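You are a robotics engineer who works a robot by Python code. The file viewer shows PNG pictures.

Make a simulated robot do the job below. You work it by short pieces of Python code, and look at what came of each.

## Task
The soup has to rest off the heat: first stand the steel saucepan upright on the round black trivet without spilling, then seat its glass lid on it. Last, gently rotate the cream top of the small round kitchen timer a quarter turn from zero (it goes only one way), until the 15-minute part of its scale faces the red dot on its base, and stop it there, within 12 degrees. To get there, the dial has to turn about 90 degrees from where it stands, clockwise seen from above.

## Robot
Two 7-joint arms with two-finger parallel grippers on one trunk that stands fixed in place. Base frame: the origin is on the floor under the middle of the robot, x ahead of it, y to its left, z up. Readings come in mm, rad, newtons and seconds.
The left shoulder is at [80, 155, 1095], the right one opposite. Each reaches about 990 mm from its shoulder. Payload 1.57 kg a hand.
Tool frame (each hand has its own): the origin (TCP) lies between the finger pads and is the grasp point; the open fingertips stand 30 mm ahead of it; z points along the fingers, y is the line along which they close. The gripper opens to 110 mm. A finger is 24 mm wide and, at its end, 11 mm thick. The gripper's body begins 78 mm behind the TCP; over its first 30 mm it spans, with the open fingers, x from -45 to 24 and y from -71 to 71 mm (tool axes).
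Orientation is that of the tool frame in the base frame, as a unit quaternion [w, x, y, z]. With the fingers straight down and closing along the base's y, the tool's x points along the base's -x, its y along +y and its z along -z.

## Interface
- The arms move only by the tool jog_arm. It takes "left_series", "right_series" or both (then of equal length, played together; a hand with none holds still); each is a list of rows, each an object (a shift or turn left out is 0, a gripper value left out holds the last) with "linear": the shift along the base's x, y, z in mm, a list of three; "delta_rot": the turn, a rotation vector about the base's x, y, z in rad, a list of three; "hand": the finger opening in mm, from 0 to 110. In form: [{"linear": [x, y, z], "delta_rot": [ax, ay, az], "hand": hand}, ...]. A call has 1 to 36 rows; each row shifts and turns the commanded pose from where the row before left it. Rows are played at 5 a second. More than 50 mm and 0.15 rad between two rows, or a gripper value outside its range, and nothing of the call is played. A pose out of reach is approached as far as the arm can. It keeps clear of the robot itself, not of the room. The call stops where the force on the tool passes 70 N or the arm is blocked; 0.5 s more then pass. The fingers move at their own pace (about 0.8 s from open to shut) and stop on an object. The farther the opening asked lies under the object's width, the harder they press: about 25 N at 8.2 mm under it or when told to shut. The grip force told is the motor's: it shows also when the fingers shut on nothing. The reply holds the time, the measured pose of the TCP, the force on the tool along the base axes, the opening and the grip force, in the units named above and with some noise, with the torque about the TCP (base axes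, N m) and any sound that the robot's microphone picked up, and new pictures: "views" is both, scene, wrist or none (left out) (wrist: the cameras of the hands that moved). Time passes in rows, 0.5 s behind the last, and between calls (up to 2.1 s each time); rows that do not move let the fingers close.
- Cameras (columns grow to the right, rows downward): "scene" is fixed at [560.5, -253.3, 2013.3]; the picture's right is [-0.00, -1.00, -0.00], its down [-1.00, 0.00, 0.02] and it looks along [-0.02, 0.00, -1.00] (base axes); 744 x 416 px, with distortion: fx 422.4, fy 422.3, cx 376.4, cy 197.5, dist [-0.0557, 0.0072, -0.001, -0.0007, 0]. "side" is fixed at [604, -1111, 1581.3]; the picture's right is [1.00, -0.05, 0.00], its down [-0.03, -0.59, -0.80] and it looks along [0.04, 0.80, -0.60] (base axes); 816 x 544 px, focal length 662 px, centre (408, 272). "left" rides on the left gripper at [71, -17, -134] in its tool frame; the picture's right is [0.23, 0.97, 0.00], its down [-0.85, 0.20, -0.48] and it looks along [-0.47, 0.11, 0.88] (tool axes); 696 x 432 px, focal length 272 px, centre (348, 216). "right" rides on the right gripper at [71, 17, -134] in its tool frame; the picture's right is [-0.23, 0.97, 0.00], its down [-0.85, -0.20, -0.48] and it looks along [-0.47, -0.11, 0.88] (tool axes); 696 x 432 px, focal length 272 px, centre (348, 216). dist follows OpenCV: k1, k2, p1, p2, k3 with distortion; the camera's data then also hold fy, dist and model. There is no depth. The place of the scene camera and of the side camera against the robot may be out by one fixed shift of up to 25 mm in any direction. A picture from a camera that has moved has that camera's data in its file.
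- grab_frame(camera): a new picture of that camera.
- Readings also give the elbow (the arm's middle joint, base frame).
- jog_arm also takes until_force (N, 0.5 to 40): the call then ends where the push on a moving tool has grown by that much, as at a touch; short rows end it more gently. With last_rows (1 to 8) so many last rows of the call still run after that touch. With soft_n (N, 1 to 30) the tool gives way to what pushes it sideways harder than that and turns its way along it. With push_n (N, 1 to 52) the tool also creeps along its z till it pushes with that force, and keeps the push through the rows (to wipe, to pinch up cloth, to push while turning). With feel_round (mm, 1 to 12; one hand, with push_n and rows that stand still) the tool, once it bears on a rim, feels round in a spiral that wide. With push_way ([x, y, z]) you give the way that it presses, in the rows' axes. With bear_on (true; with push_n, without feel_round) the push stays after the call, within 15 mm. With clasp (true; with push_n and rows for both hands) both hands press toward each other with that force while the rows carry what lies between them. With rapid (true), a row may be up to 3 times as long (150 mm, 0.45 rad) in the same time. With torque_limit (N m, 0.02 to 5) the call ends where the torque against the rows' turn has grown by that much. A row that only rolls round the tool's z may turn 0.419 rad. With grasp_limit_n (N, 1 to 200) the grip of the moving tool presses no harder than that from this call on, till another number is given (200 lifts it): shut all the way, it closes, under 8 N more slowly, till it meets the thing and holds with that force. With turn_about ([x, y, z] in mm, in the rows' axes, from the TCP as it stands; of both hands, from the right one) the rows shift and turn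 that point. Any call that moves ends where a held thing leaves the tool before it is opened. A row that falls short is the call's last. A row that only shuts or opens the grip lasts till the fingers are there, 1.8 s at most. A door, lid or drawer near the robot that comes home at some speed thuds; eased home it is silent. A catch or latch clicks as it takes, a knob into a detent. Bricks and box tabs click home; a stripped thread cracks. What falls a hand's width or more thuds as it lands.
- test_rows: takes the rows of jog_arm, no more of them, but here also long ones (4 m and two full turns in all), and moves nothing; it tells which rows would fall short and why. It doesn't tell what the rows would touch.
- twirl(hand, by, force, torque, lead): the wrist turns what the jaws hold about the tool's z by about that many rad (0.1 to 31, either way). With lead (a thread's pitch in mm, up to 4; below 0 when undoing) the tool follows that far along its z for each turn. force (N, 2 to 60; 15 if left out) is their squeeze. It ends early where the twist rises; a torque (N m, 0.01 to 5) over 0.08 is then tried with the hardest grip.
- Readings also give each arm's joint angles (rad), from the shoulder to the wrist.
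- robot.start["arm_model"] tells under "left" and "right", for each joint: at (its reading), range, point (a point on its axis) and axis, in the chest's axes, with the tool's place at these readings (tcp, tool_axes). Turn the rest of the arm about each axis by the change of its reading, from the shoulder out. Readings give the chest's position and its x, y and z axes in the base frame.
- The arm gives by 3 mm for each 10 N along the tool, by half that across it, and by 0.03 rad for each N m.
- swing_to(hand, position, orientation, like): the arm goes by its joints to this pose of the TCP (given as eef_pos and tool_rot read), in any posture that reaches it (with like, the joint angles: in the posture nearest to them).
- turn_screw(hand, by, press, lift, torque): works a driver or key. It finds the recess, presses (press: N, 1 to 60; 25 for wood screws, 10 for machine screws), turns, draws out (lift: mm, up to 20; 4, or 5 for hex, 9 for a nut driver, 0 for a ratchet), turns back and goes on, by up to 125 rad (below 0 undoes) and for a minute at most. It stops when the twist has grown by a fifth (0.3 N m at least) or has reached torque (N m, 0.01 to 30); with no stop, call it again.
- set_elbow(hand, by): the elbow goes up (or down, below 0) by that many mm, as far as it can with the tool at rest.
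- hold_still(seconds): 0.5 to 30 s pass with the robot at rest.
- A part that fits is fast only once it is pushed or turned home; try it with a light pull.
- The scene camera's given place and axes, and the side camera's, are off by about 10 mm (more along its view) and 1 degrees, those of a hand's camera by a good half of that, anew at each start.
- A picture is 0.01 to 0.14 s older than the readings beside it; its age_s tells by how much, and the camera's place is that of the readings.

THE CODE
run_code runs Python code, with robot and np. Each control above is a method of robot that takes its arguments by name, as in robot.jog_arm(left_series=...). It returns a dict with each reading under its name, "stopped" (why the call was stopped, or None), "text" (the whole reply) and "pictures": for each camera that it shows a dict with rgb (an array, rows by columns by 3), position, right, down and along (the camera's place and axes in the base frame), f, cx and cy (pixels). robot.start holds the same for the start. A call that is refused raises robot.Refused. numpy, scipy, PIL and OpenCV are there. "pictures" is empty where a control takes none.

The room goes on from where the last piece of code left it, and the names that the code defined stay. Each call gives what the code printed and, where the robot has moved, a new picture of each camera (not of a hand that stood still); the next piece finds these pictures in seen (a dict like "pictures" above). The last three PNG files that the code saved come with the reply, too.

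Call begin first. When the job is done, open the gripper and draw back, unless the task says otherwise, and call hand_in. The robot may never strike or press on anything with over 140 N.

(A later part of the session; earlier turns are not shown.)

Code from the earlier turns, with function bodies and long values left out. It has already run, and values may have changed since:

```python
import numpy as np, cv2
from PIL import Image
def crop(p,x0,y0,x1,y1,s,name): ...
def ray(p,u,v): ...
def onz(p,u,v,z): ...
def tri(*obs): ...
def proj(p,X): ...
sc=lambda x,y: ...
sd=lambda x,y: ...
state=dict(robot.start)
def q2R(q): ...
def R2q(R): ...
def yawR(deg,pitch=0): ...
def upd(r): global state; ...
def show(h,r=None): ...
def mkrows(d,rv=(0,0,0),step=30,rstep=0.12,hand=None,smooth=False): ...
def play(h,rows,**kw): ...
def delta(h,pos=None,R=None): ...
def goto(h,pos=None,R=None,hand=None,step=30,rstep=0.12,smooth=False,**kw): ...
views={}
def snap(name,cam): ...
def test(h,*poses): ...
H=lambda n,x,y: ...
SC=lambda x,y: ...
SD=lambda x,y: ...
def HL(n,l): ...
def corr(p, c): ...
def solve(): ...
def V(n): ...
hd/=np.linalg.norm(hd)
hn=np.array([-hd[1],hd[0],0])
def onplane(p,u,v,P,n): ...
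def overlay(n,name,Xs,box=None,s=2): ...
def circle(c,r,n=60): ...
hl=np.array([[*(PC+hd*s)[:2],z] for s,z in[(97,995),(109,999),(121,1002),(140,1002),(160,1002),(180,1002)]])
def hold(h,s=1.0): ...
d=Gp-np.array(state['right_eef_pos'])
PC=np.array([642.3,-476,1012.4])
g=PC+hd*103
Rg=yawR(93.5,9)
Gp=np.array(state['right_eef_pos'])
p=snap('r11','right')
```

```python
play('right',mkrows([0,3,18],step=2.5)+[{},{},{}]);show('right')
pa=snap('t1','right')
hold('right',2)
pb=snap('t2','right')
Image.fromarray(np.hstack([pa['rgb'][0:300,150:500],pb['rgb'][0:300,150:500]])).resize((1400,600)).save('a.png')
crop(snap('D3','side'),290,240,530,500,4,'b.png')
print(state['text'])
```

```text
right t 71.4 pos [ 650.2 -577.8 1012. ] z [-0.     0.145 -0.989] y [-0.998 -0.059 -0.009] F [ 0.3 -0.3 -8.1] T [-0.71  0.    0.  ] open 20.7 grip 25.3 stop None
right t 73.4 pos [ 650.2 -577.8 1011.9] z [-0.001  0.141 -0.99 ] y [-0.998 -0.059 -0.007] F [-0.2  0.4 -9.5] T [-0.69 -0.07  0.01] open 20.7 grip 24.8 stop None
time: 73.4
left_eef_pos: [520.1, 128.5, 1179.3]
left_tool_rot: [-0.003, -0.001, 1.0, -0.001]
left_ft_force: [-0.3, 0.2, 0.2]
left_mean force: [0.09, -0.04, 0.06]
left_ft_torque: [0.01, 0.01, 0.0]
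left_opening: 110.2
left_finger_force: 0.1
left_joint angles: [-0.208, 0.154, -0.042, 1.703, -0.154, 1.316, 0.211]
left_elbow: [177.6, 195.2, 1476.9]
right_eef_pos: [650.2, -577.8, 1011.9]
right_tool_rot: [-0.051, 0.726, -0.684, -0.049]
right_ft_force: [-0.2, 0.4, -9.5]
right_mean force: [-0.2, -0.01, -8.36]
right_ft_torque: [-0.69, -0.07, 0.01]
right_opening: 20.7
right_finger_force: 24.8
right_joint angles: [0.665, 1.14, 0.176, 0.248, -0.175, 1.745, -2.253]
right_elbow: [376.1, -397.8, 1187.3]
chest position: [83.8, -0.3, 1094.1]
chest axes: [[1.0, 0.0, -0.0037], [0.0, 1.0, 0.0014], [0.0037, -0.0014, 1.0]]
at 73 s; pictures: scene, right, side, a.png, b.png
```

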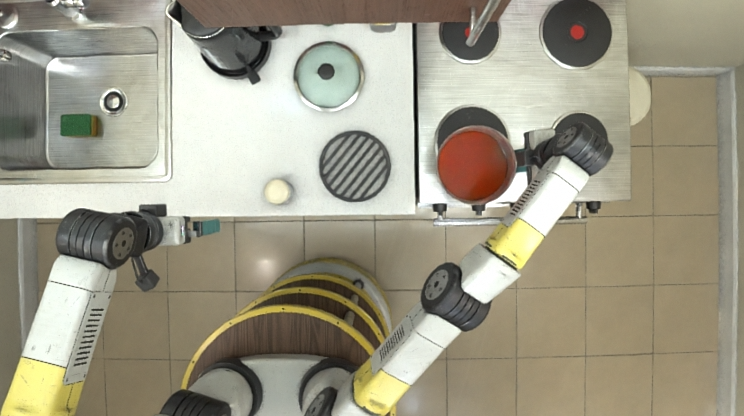

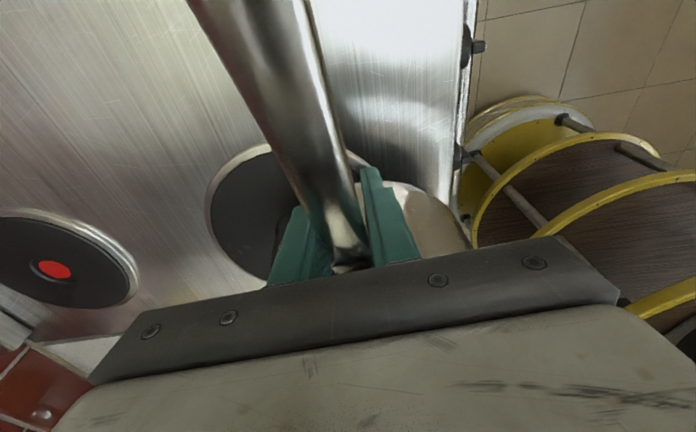

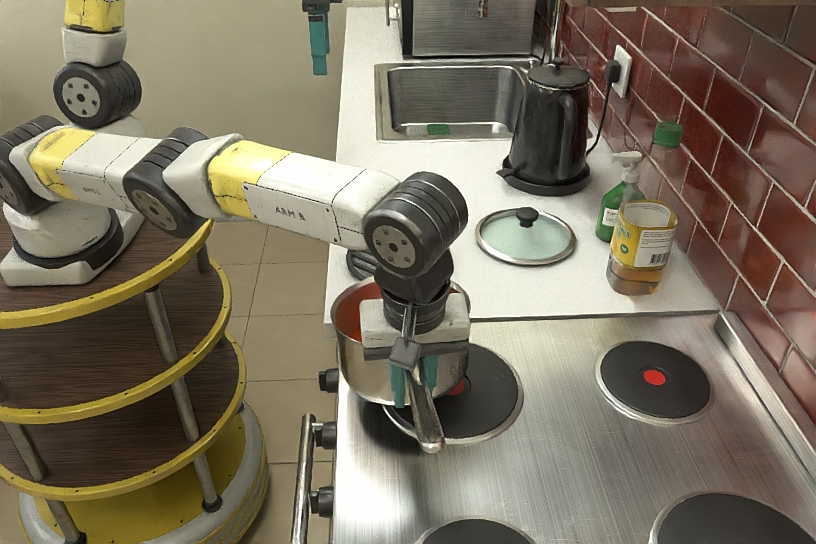

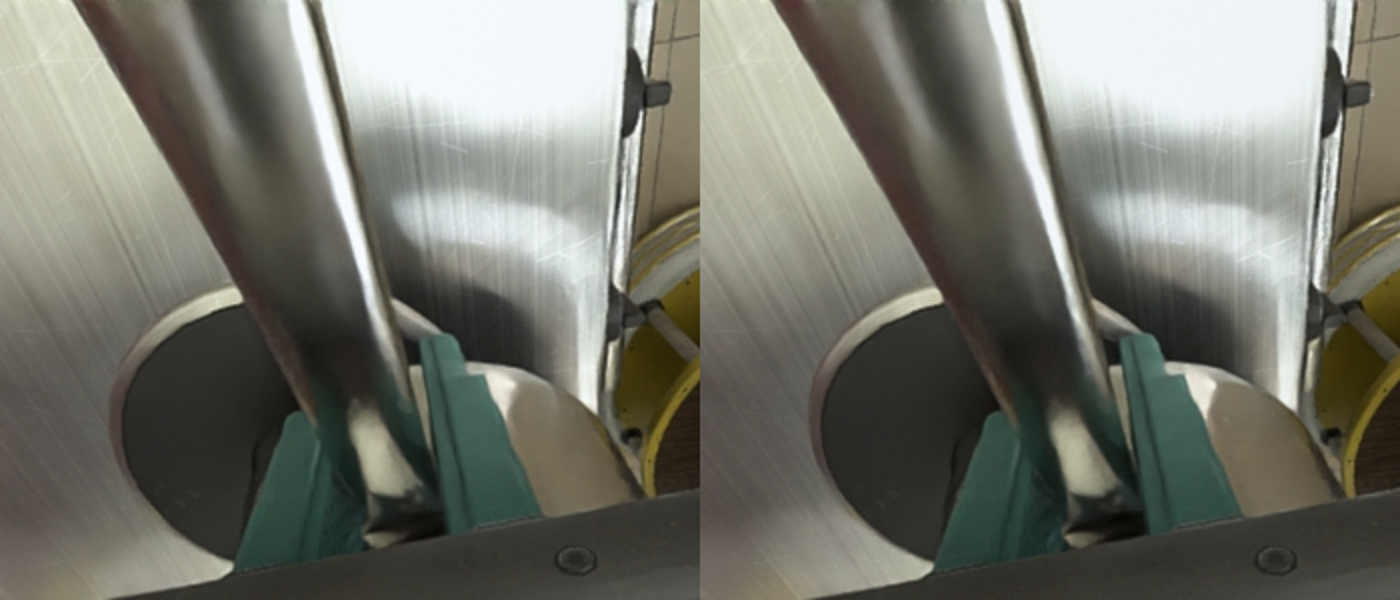

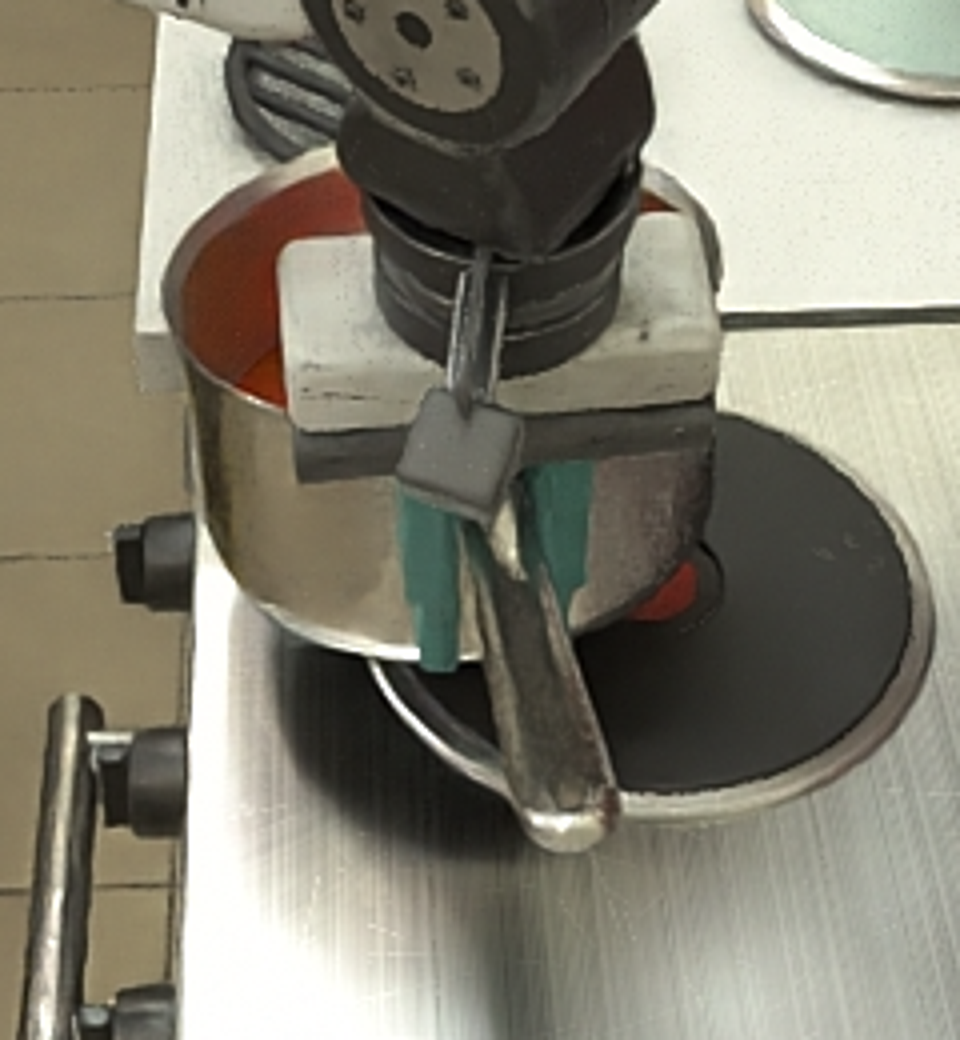

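```python
rows=mkrows([2,60,12],step=7,smooth=True)
r=play('right',rows+[{}]);show('right')
if not r['stopped']:
    r=play('right',mkrows([4,120,0],hn*0.115,step=9,smooth=True)+[{}]);show('right')
if not r['stopped']:
    r=goto('right',[657,-296,1015],None,step=9,smooth=True)
hold('right',1.0)
crop(snap('D4','side'),290,130,530,390,4,'b.png')
crop(snap('S4','scene'),280,90,500,240,5,'c.png')
```

```text
right t 77.3 pos [ 651.4 -516.1 1023.1] z [-0.014  0.153 -0.988] y [-0.998 -0.06   0.005] F [-0.6 -0.6 -8.4] T [-0.72 -0.05 -0.03] open 20.7 grip 24.9 stop None
right t 83.1 pos [ 653.6 -395.4 1023.8] z [-0.019  0.266 -0.964] y [-0.998 -0.059  0.003] F [-0.4  0.  -7.9] T [-0.67 -0.02 -0.02] open 20.7 grip 24.8 stop None
right t 87.1 pos [ 658.  -296.4 1013.6] z [-0.019  0.263 -0.965] y [-0.998 -0.059  0.004] F [-0.6  0.8 -9.6] T [-0.72 -0.04  0.01] open 20.7 grip 24.8 stop None
right t 88.1 pos [ 657.9 -296.6 1013.7] z [-0.019  0.263 -0.965] y [-0.998 -0.059  0.004] F [ 0.2  0.9 -9.2] T [-0.7  -0.06 -0.01] open 20.7 grip 25.5 stop None
at 88 s; pictures: scene, right, side, b.png, c.png
```

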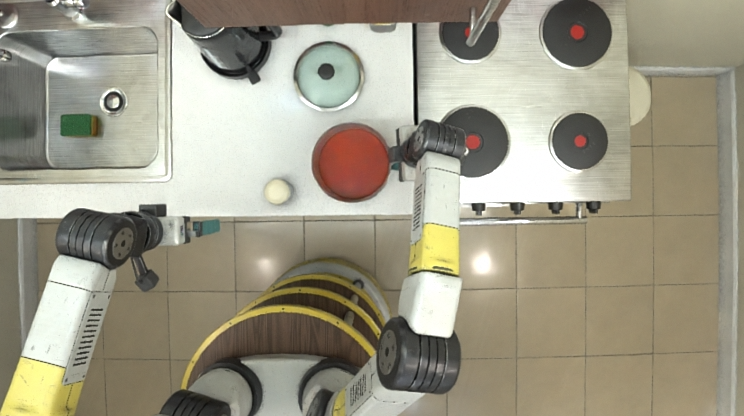

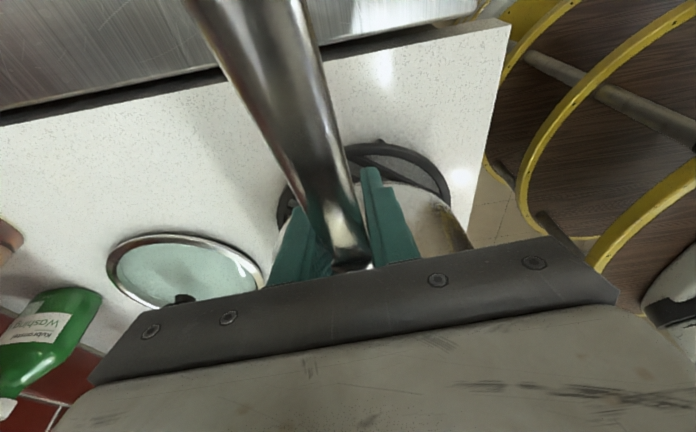

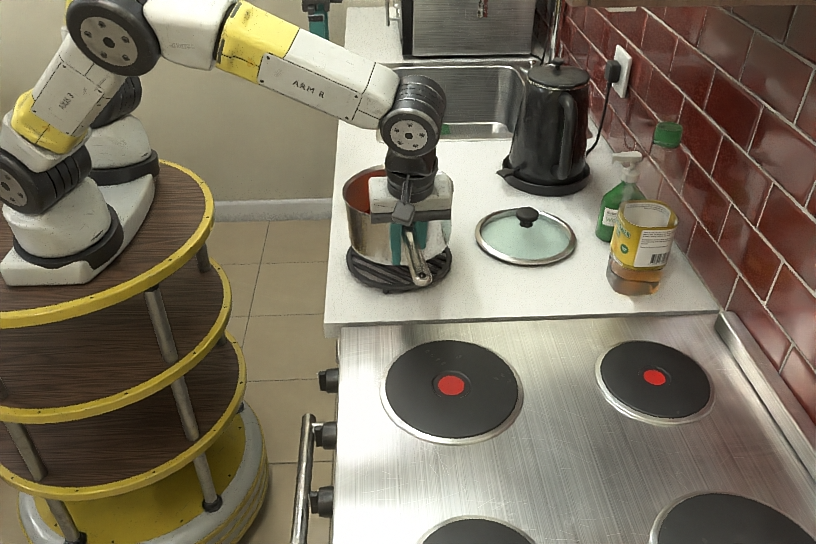

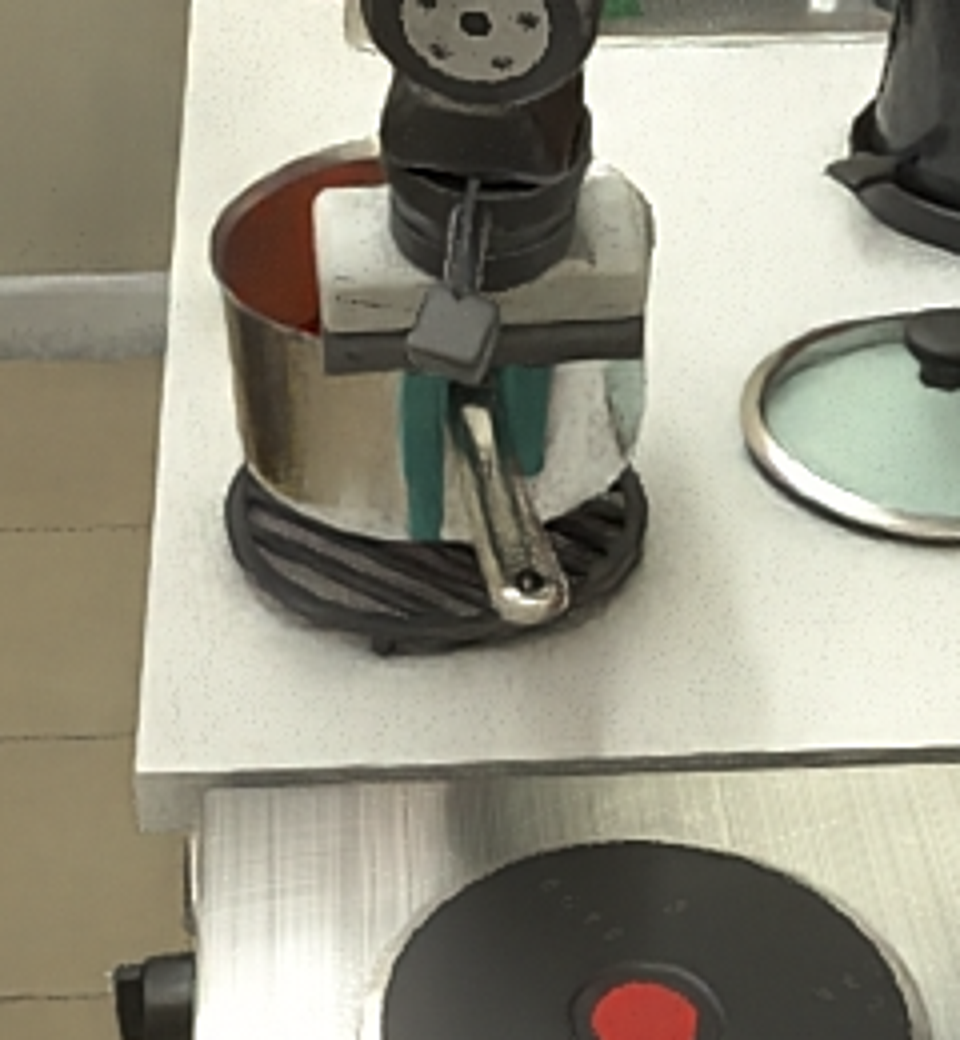

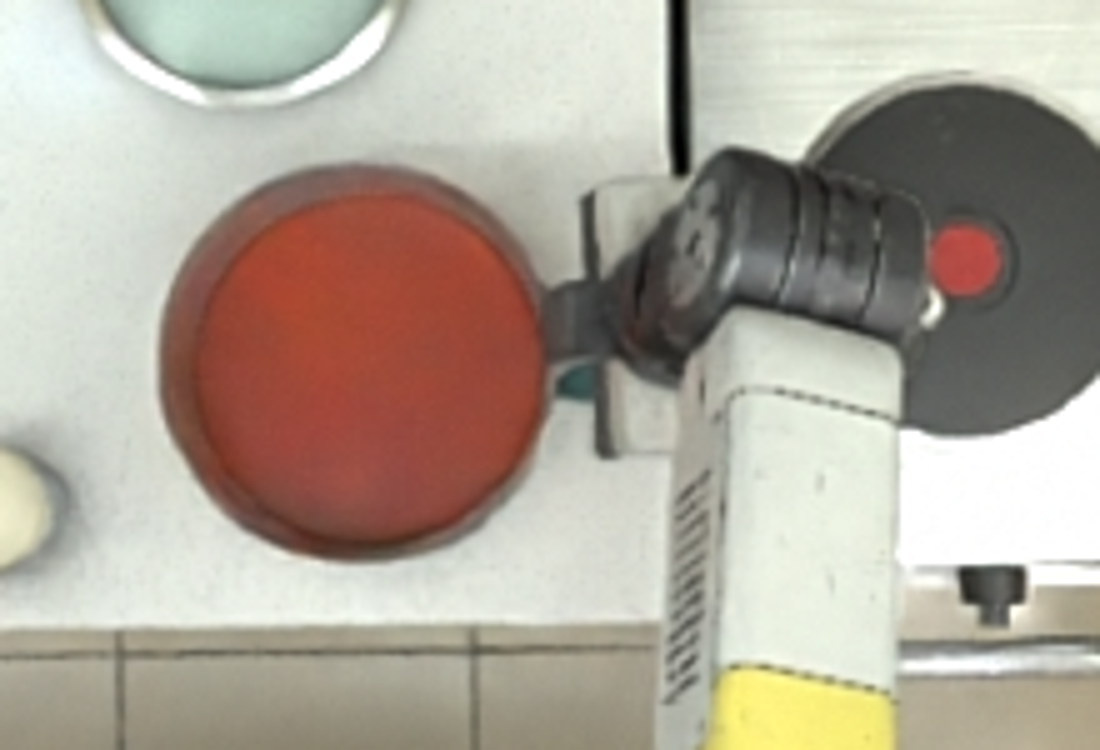

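```python
views['S4']['cam']='scene';views['D4']['cam']='side'
c=onz(V('S4'),351.3,162.5,1057);print(c)
p=snap('l2','left')
TR=np.array([651.4,-193.9,924.3])
overlay('l2','a.png',[circle([TR[0],TR[1],1057],89),circle(TR,90),circle([TR[0],TR[1],963],80)],(0,20,280,280),4)
overlay('D4','b.png',[circle([TR[0],TR[1],1057],89),circle(TR,90),circle([TR[0],TR[1],963],80)],(320,150,480,310),6)
overlay('S4','c.png',[circle([TR[0],TR[1],1057],89)],(290,110,420,220),7)
```

```text
[ 648.55819966 -194.44867444 1057.        ]
at 88 s; pictures: a.png, b.png, c.png
```

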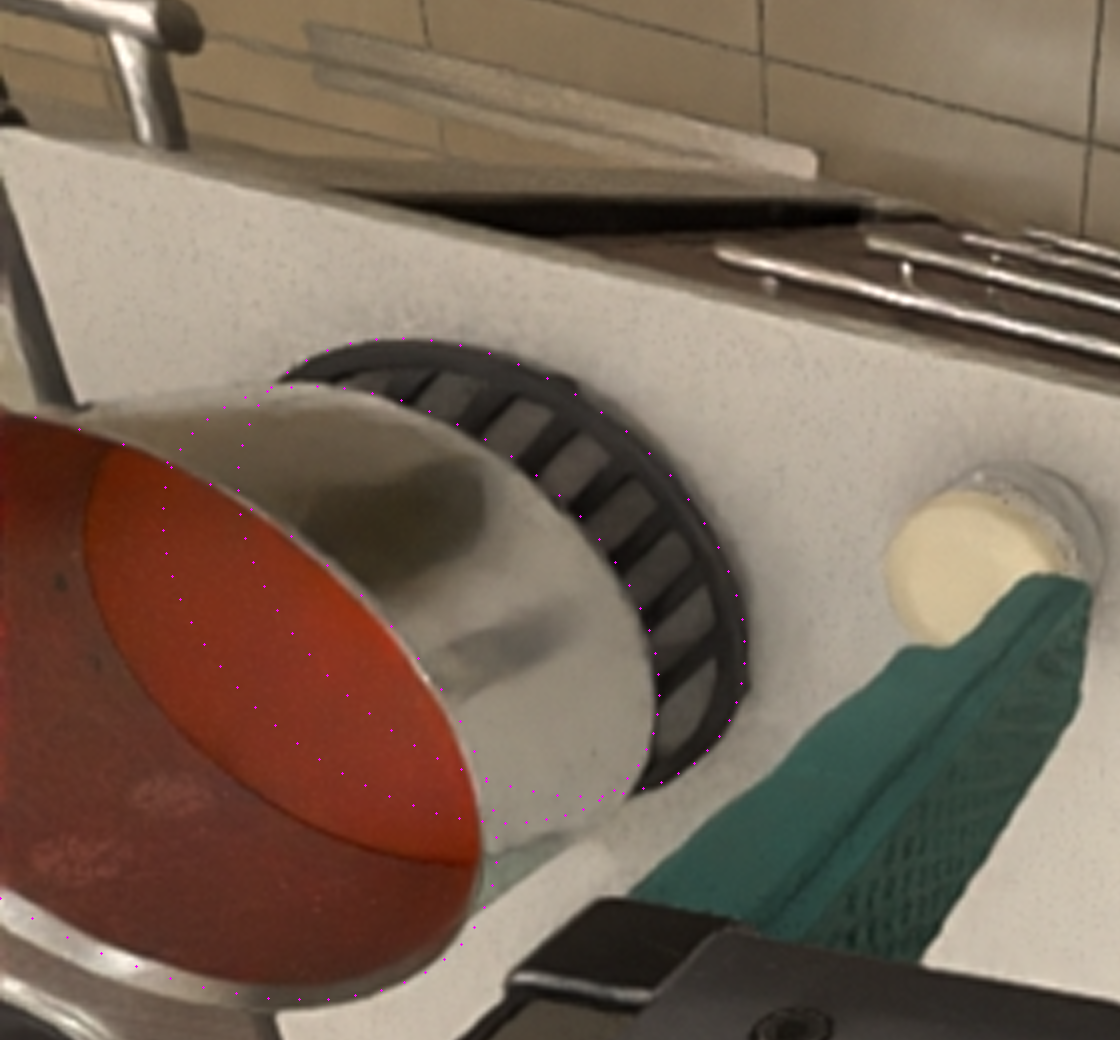

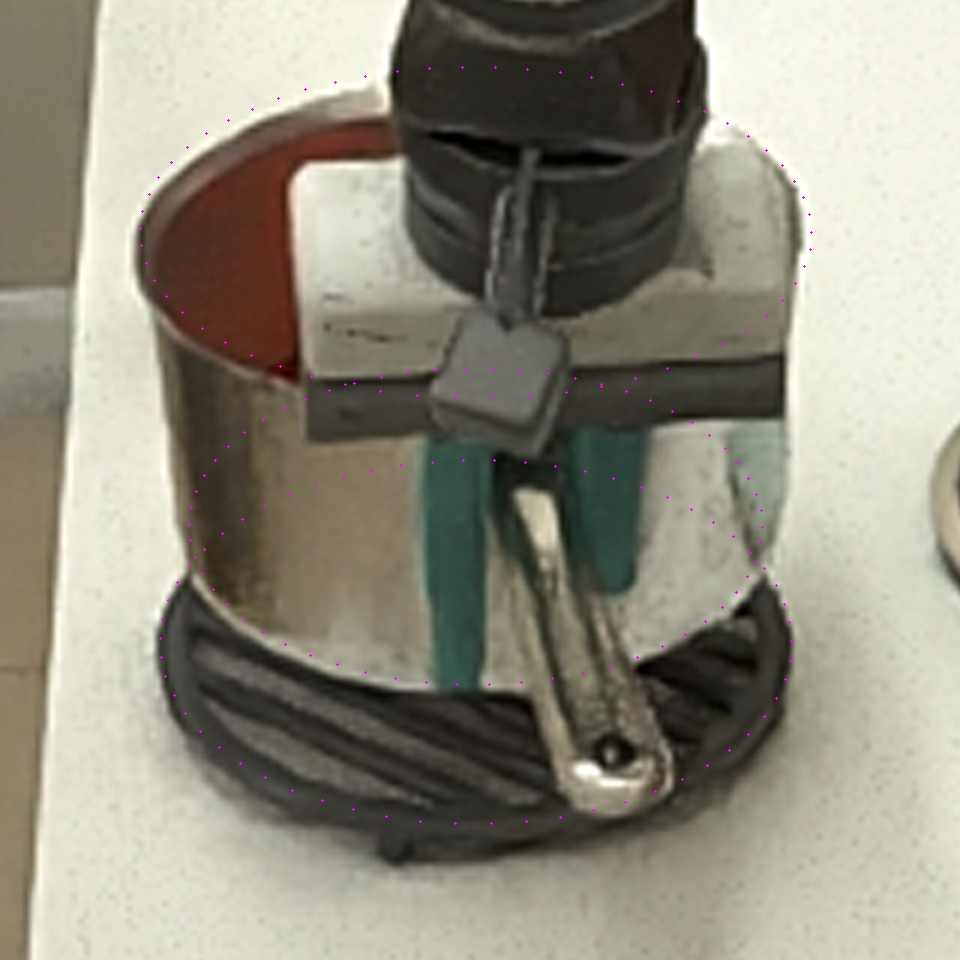

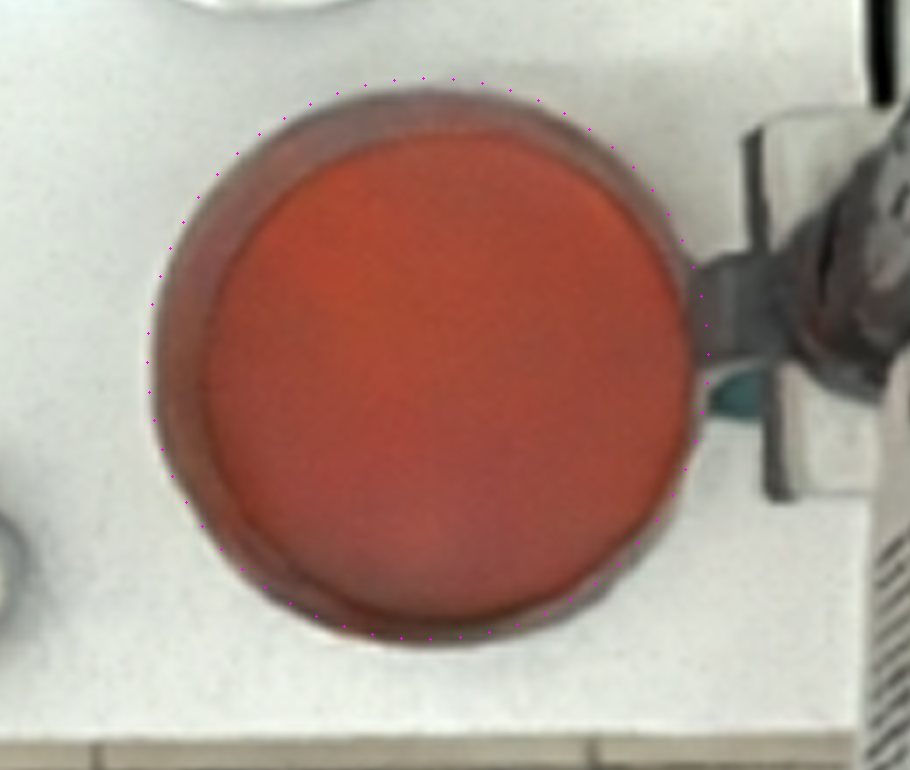

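```python
play('right',mkrows([1.5,1,-24],step=4,smooth=True)+[{}],until_force=5);show('right')
for i in range(10):
    r=play('right',mkrows([0,0,-2],step=1)+[{},{},{}]);show('right')
    fz=r.get('right_mean force',r['right_ft_force'])[2];print(fz)
    if fz>-1.5:break
```

```text
right t 90.7 pos [ 659.7 -294.6  990.7] z [-0.019  0.263 -0.965] y [-0.998 -0.059  0.004] F [-0.2  0.2 -9.2] T [-0.75 -0.07  0.  ] open 20.7 grip 24.9 stop None
right t 91.8 pos [ 659.3 -294.8  990.8] z [-0.019  0.263 -0.965] y [-0.998 -0.059  0.004] F [-0.3  0.8 -9. ] T [-0.72 -0.05  0.01] open 20.7 grip 24.8 stop None
-8.41
right t 92.9 pos [ 658.6 -295.   987.1] z [-0.019  0.263 -0.965] y [-0.998 -0.059  0.004] F [-0.2  0.2 -9.1] T [-0.69 -0.08 -0.01] open 20.7 grip 25.2 stop None
-8.13
right t 94.0 pos [ 660.3 -295.6  983.7] z [-0.019  0.263 -0.965] y [-0.998 -0.059  0.004] F [ 0.6 -0.2 -8.6] T [-0.74 -0.08  0.  ] open 20.7 grip 24.7 stop None
-8.46
right t 95.1 pos [ 660.2 -294.9  983.9] z [-0.019  0.263 -0.965] y [-0.998 -0.059  0.004] F [-0.1 -0.9 -8.4] T [-0.73 -0.06  0.  ] open 20.7 grip 24.5 stop None
-8.6
right t 96.2 pos [ 659.5 -295.   981.5] z [-0.019  0.263 -0.965] y [-0.998 -0.059  0.004] F [-0.3 -0.4 -8.1] T [-0.72 -0.08  0.01] open 20.7 grip 25.1 stop None
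-8.29
right t 97.3 pos [ 661.2 -294.2  979.3] z [-0.029  0.275 -0.961] y [-0.998 -0.058  0.013] F [-0.4  0.1 -5.2] T [-0.35  0.26  0.02] open 20.7 grip 25.4 stop None
-5.06
right t 98.4 pos [ 660.2 -294.7  977.1] z [-0.03   0.277 -0.961] y [-0.998 -0.058  0.015] F [ 0.9 -0.7 -3.4] T [-0.26  0.31 -0.05] open 20.7 grip 25.2 stop None
-3.25
right t 99.5 pos [ 659.5 -294.1  976.4] z [-0.03   0.276 -0.961] y [-0.998 -0.056  0.015] F [ 1.5 -0.2 -2.1] T [-0.31  0.34 -0.02] open 20.7 grip 24.8 stop None
-1.78
right t 100.6 pos [ 659.6 -294.1  976.4] z [-0.029  0.278 -0.96 ] y [-0.998 -0.059  0.013] F [ 0.2 -1.1  4.1] T [-0.29  0.28  0.01] open 20.7 grip 25.5 stop None
4.14
at 101 s; pictures: scene, right, side
```

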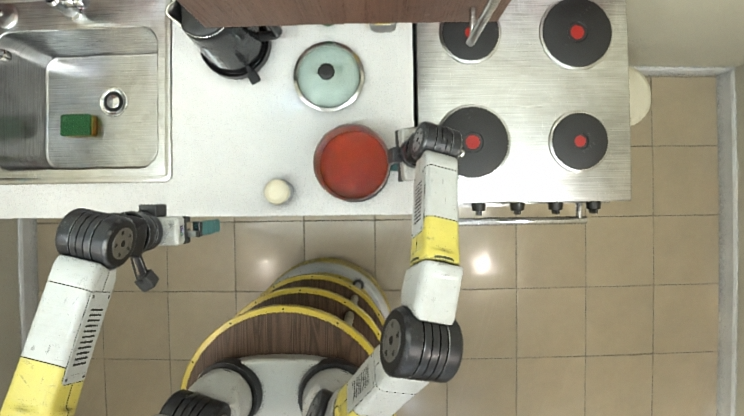

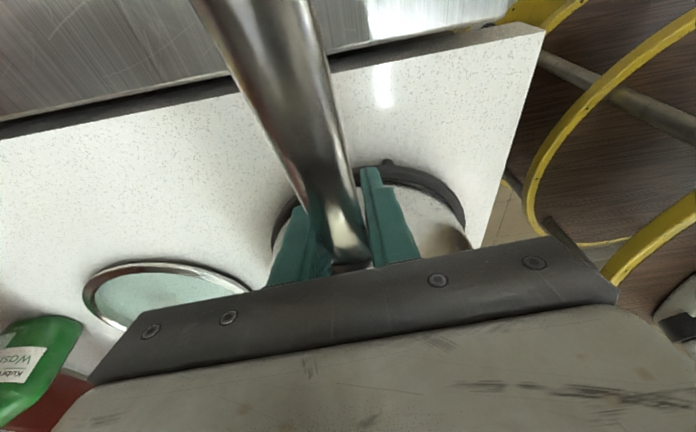

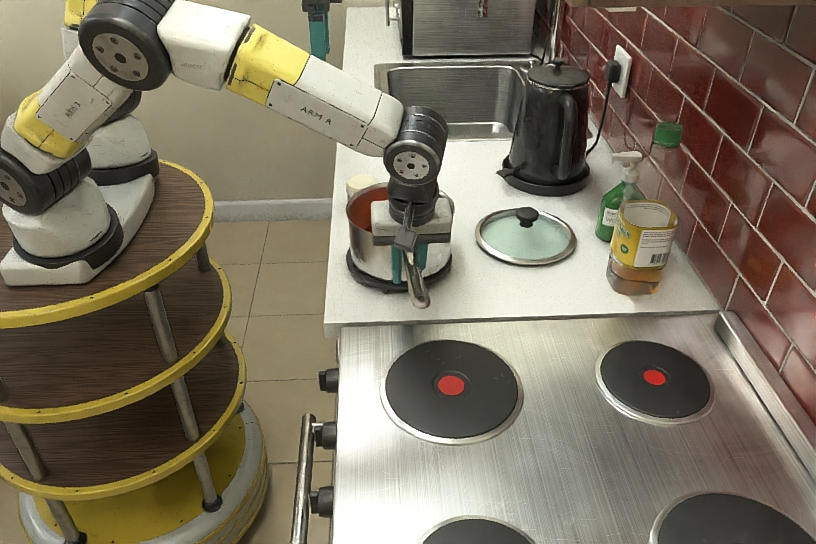

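```python
play('right',mkrows([0,0,1],[-0.02,0.017,0],rstep=0.007)+[{},{},{}]);show('right')
play('right',[{'hand':16},{'hand':19.5},{'hand':23},{'hand':27},{'hand':34},{'hand':50},{}]);show('right')
zt=q2R(state['right_tool_rot']).apply([0,0,1])
r=play('right',mkrows(hd*6,step=3)+mkrows(-zt*95,step=12),until_force=4);show('right')
if not r['stopped']:
    goto('right',[650,-260,1160],yawR(90,5),hand=110,step=20)
    p=snap('r14','right');crop(p,0,0,696,432,2,'a.png')
    goto('right',[600,-400,1180],yawR(45,0),step=30)
    snap('S5','scene');views['S5']['cam']='scene';snap('D5','side');views['D5']['cam']='side'
    overlay('D5','b.png',[circle([TR[0],TR[1],1021],89),circle(TR,90)],(320,150,480,310),6)
    overlay('S5','c.png',[circle([TR[0],TR[1],1021],89)],(290,110,420,220),7)
```

```text
right t 102.1 pos [ 659.5 -294.3  976.4] z [-0.034  0.267 -0.963] y [-0.998 -0.057  0.019] F [ 1.  -2.3  2.3] T [ 0.12 -0.14  0.06] open 20.6 grip 25.4 stop None
right t 106.2 pos [ 659.2 -296.5  976.2] z [-0.033  0.245 -0.969] y [-0.998 -0.055  0.02 ] F [-0.3  0.2 -0.4] T [-0.01  0.    0.  ] open 50.0 grip 0.2 stop None
right t 110.9 pos [ 663.3 -324.4 1066.5] z [-0.033  0.245 -0.969] y [-0.998 -0.058  0.02 ] F [ 0.  -0.9  0.3] T [0.01 0.02 0.01] open 50.0 grip 0.2 stop None
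right t 112.7 pos [ 651.4 -261.8 1158. ] z [-0.003  0.088 -0.996] y [-1.     0.001  0.003] F [-0.8  0.  -0.9] T [ 0.02  0.01 -0.02] open 109.6 grip 0.1 stop None
right t 114.4 pos [ 597.5 -398.1 1183. ] z [-0.003  0.003 -1.   ] y [-0.706  0.708  0.004] F [-1.4 -0.2 -0.1] T [ 0.   -0.02 -0.02] open 109.6 grip 0.0 stop None
at 114 s; pictures: scene, right, side, a.png, b.png, c.png
```

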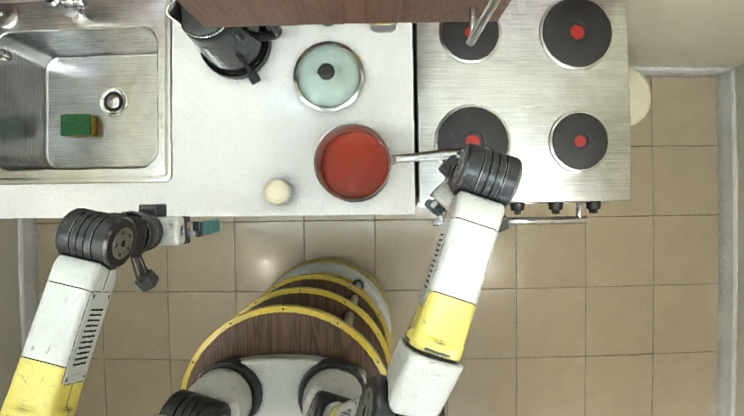

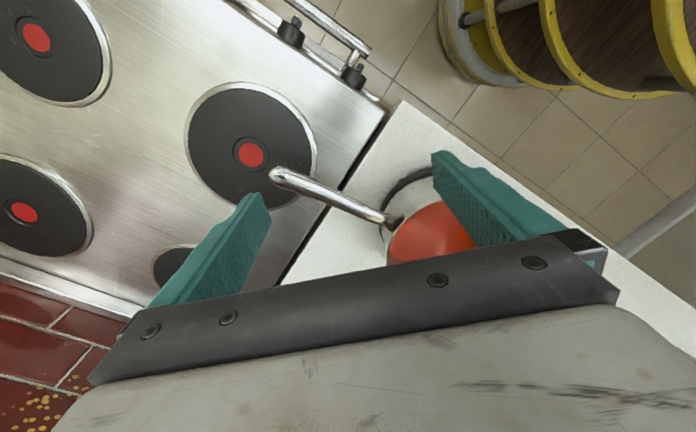

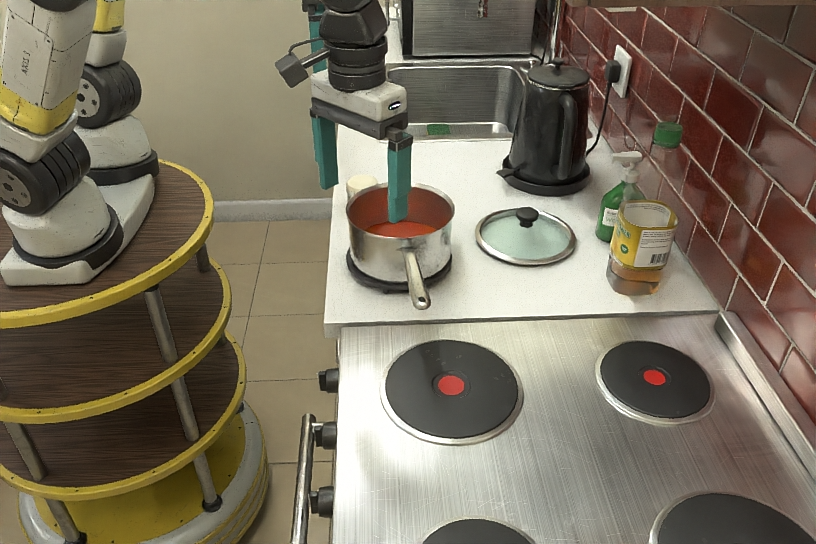

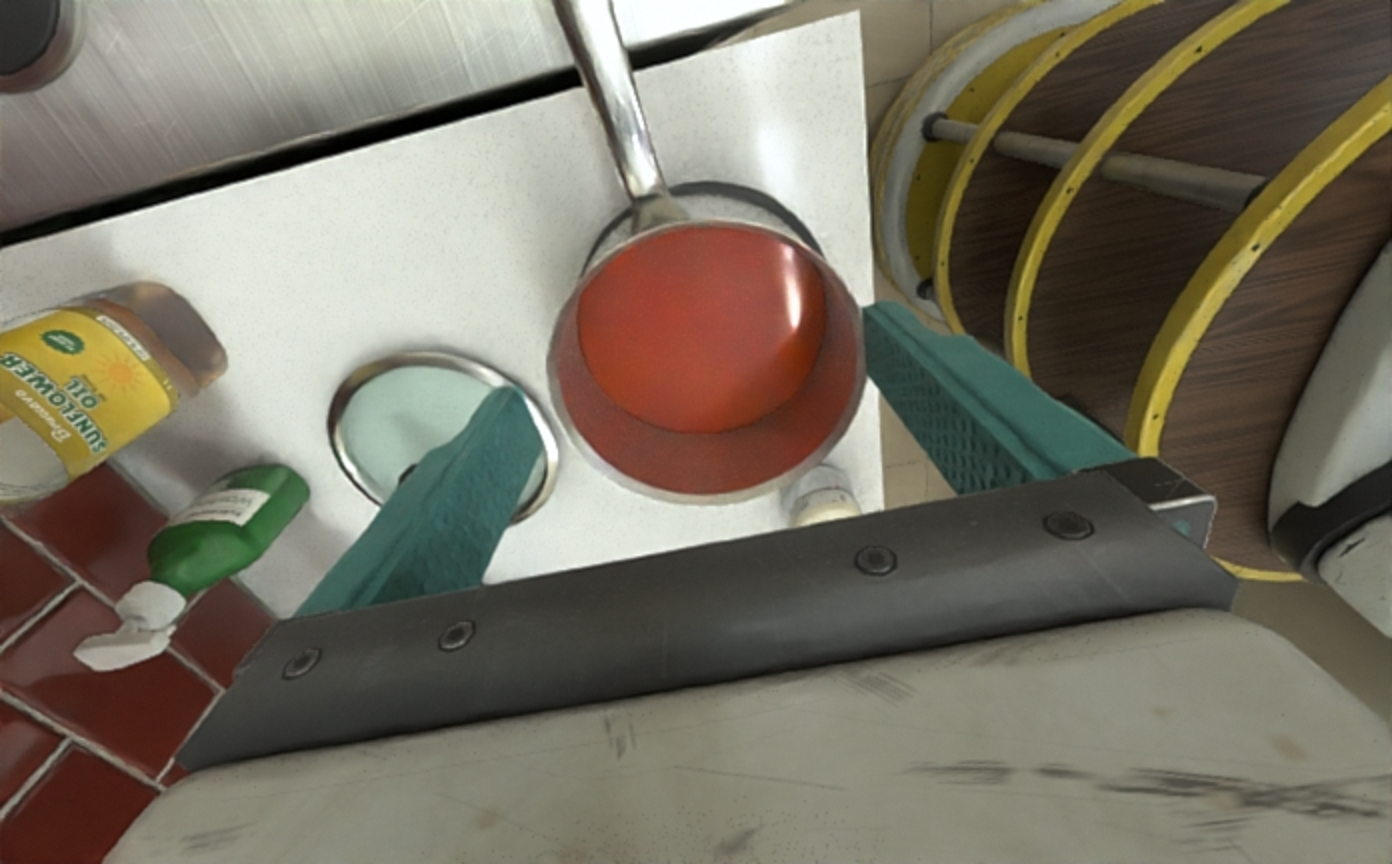

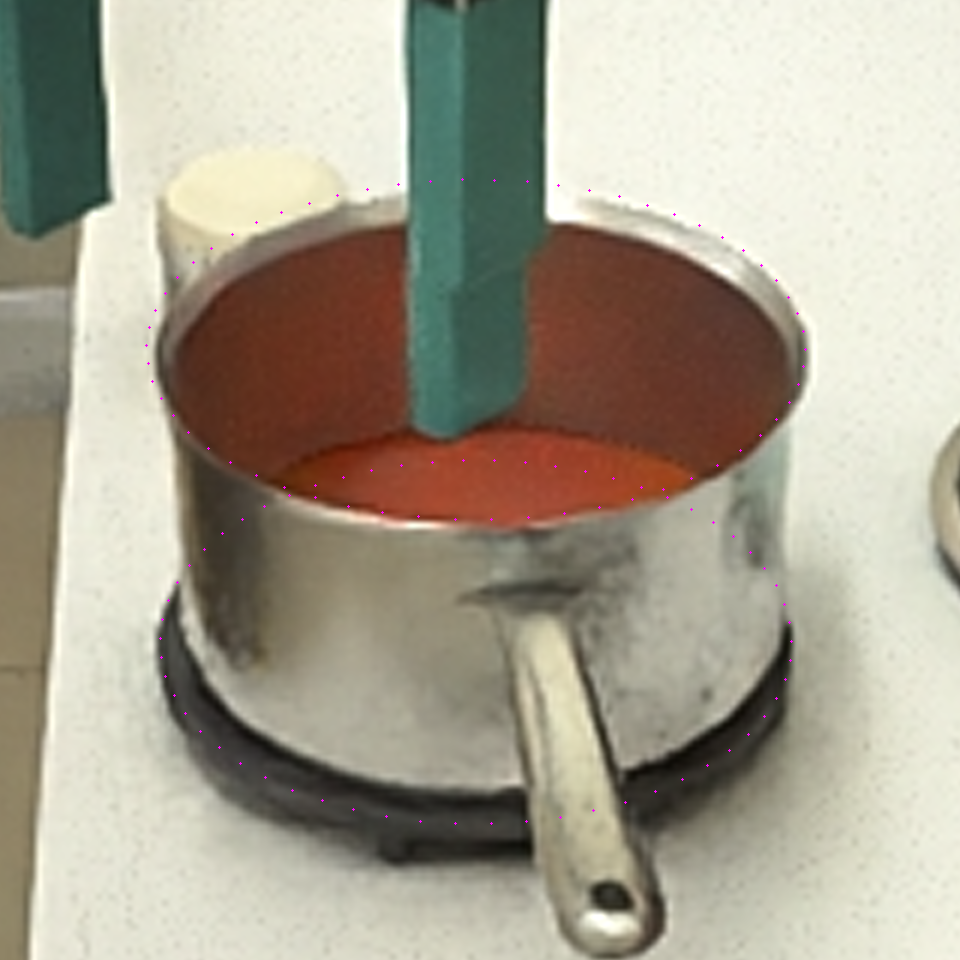

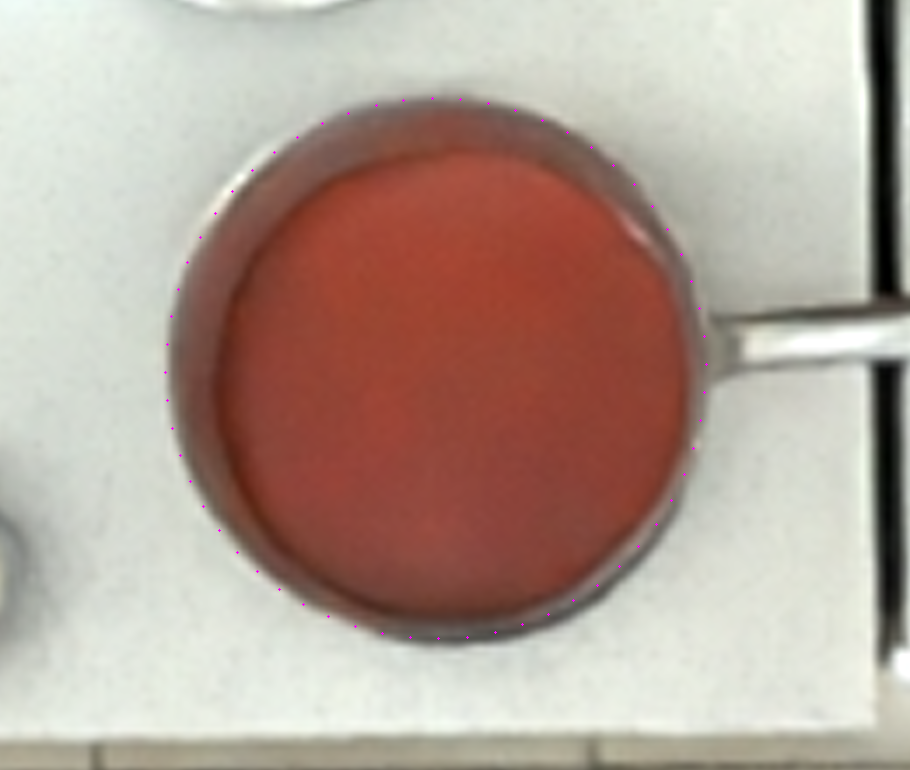

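```python
K=np.array([881.9,-129.4,963.3]);RL=yawR(0,25);zl=RL.apply([0,0,1])
test('right',([700,-200,1150],RL),([850,-129,1050],RL),([875,-129,970],RL),([845,-138,1105],RL),([645,-194,1105],RL),([645,-194,1075],RL))
goto('right',[700,-200,1150],RL,hand=75)
p=snap('r15','right');crop(p,0,0,696,432,2,'a.png')
goto('right',[850,-129,1060],RL,step=20)
p=snap('r16','right');overlay('r16','b.png',[circle(K,20,30),circle([884.1,-129.2,916.4],91.6)],(180,60,520,320),4)
crop(snap('D6','side'),450,150,620,290,6,'c.png')
```

```text
every row is in reach
right t 116.5 pos [ 701.1 -199.7 1149.2] z [ 0.416  0.    -0.909] y [0. 1. 0.] F [-0.9  0.6 -0.5] T [0.   0.02 0.01] open 74.9 grip 0.0 stop None
right t 119.0 pos [ 849.3 -127.9 1059.6] z [ 0.424 -0.002 -0.906] y [-0.002  1.    -0.002] F [-0.3  0.6  0. ] T [-0.01  0.   -0.02] open 74.9 grip 0.1 stop None
at 119 s; pictures: scene, right, side, a.png, b.png, c.png
```

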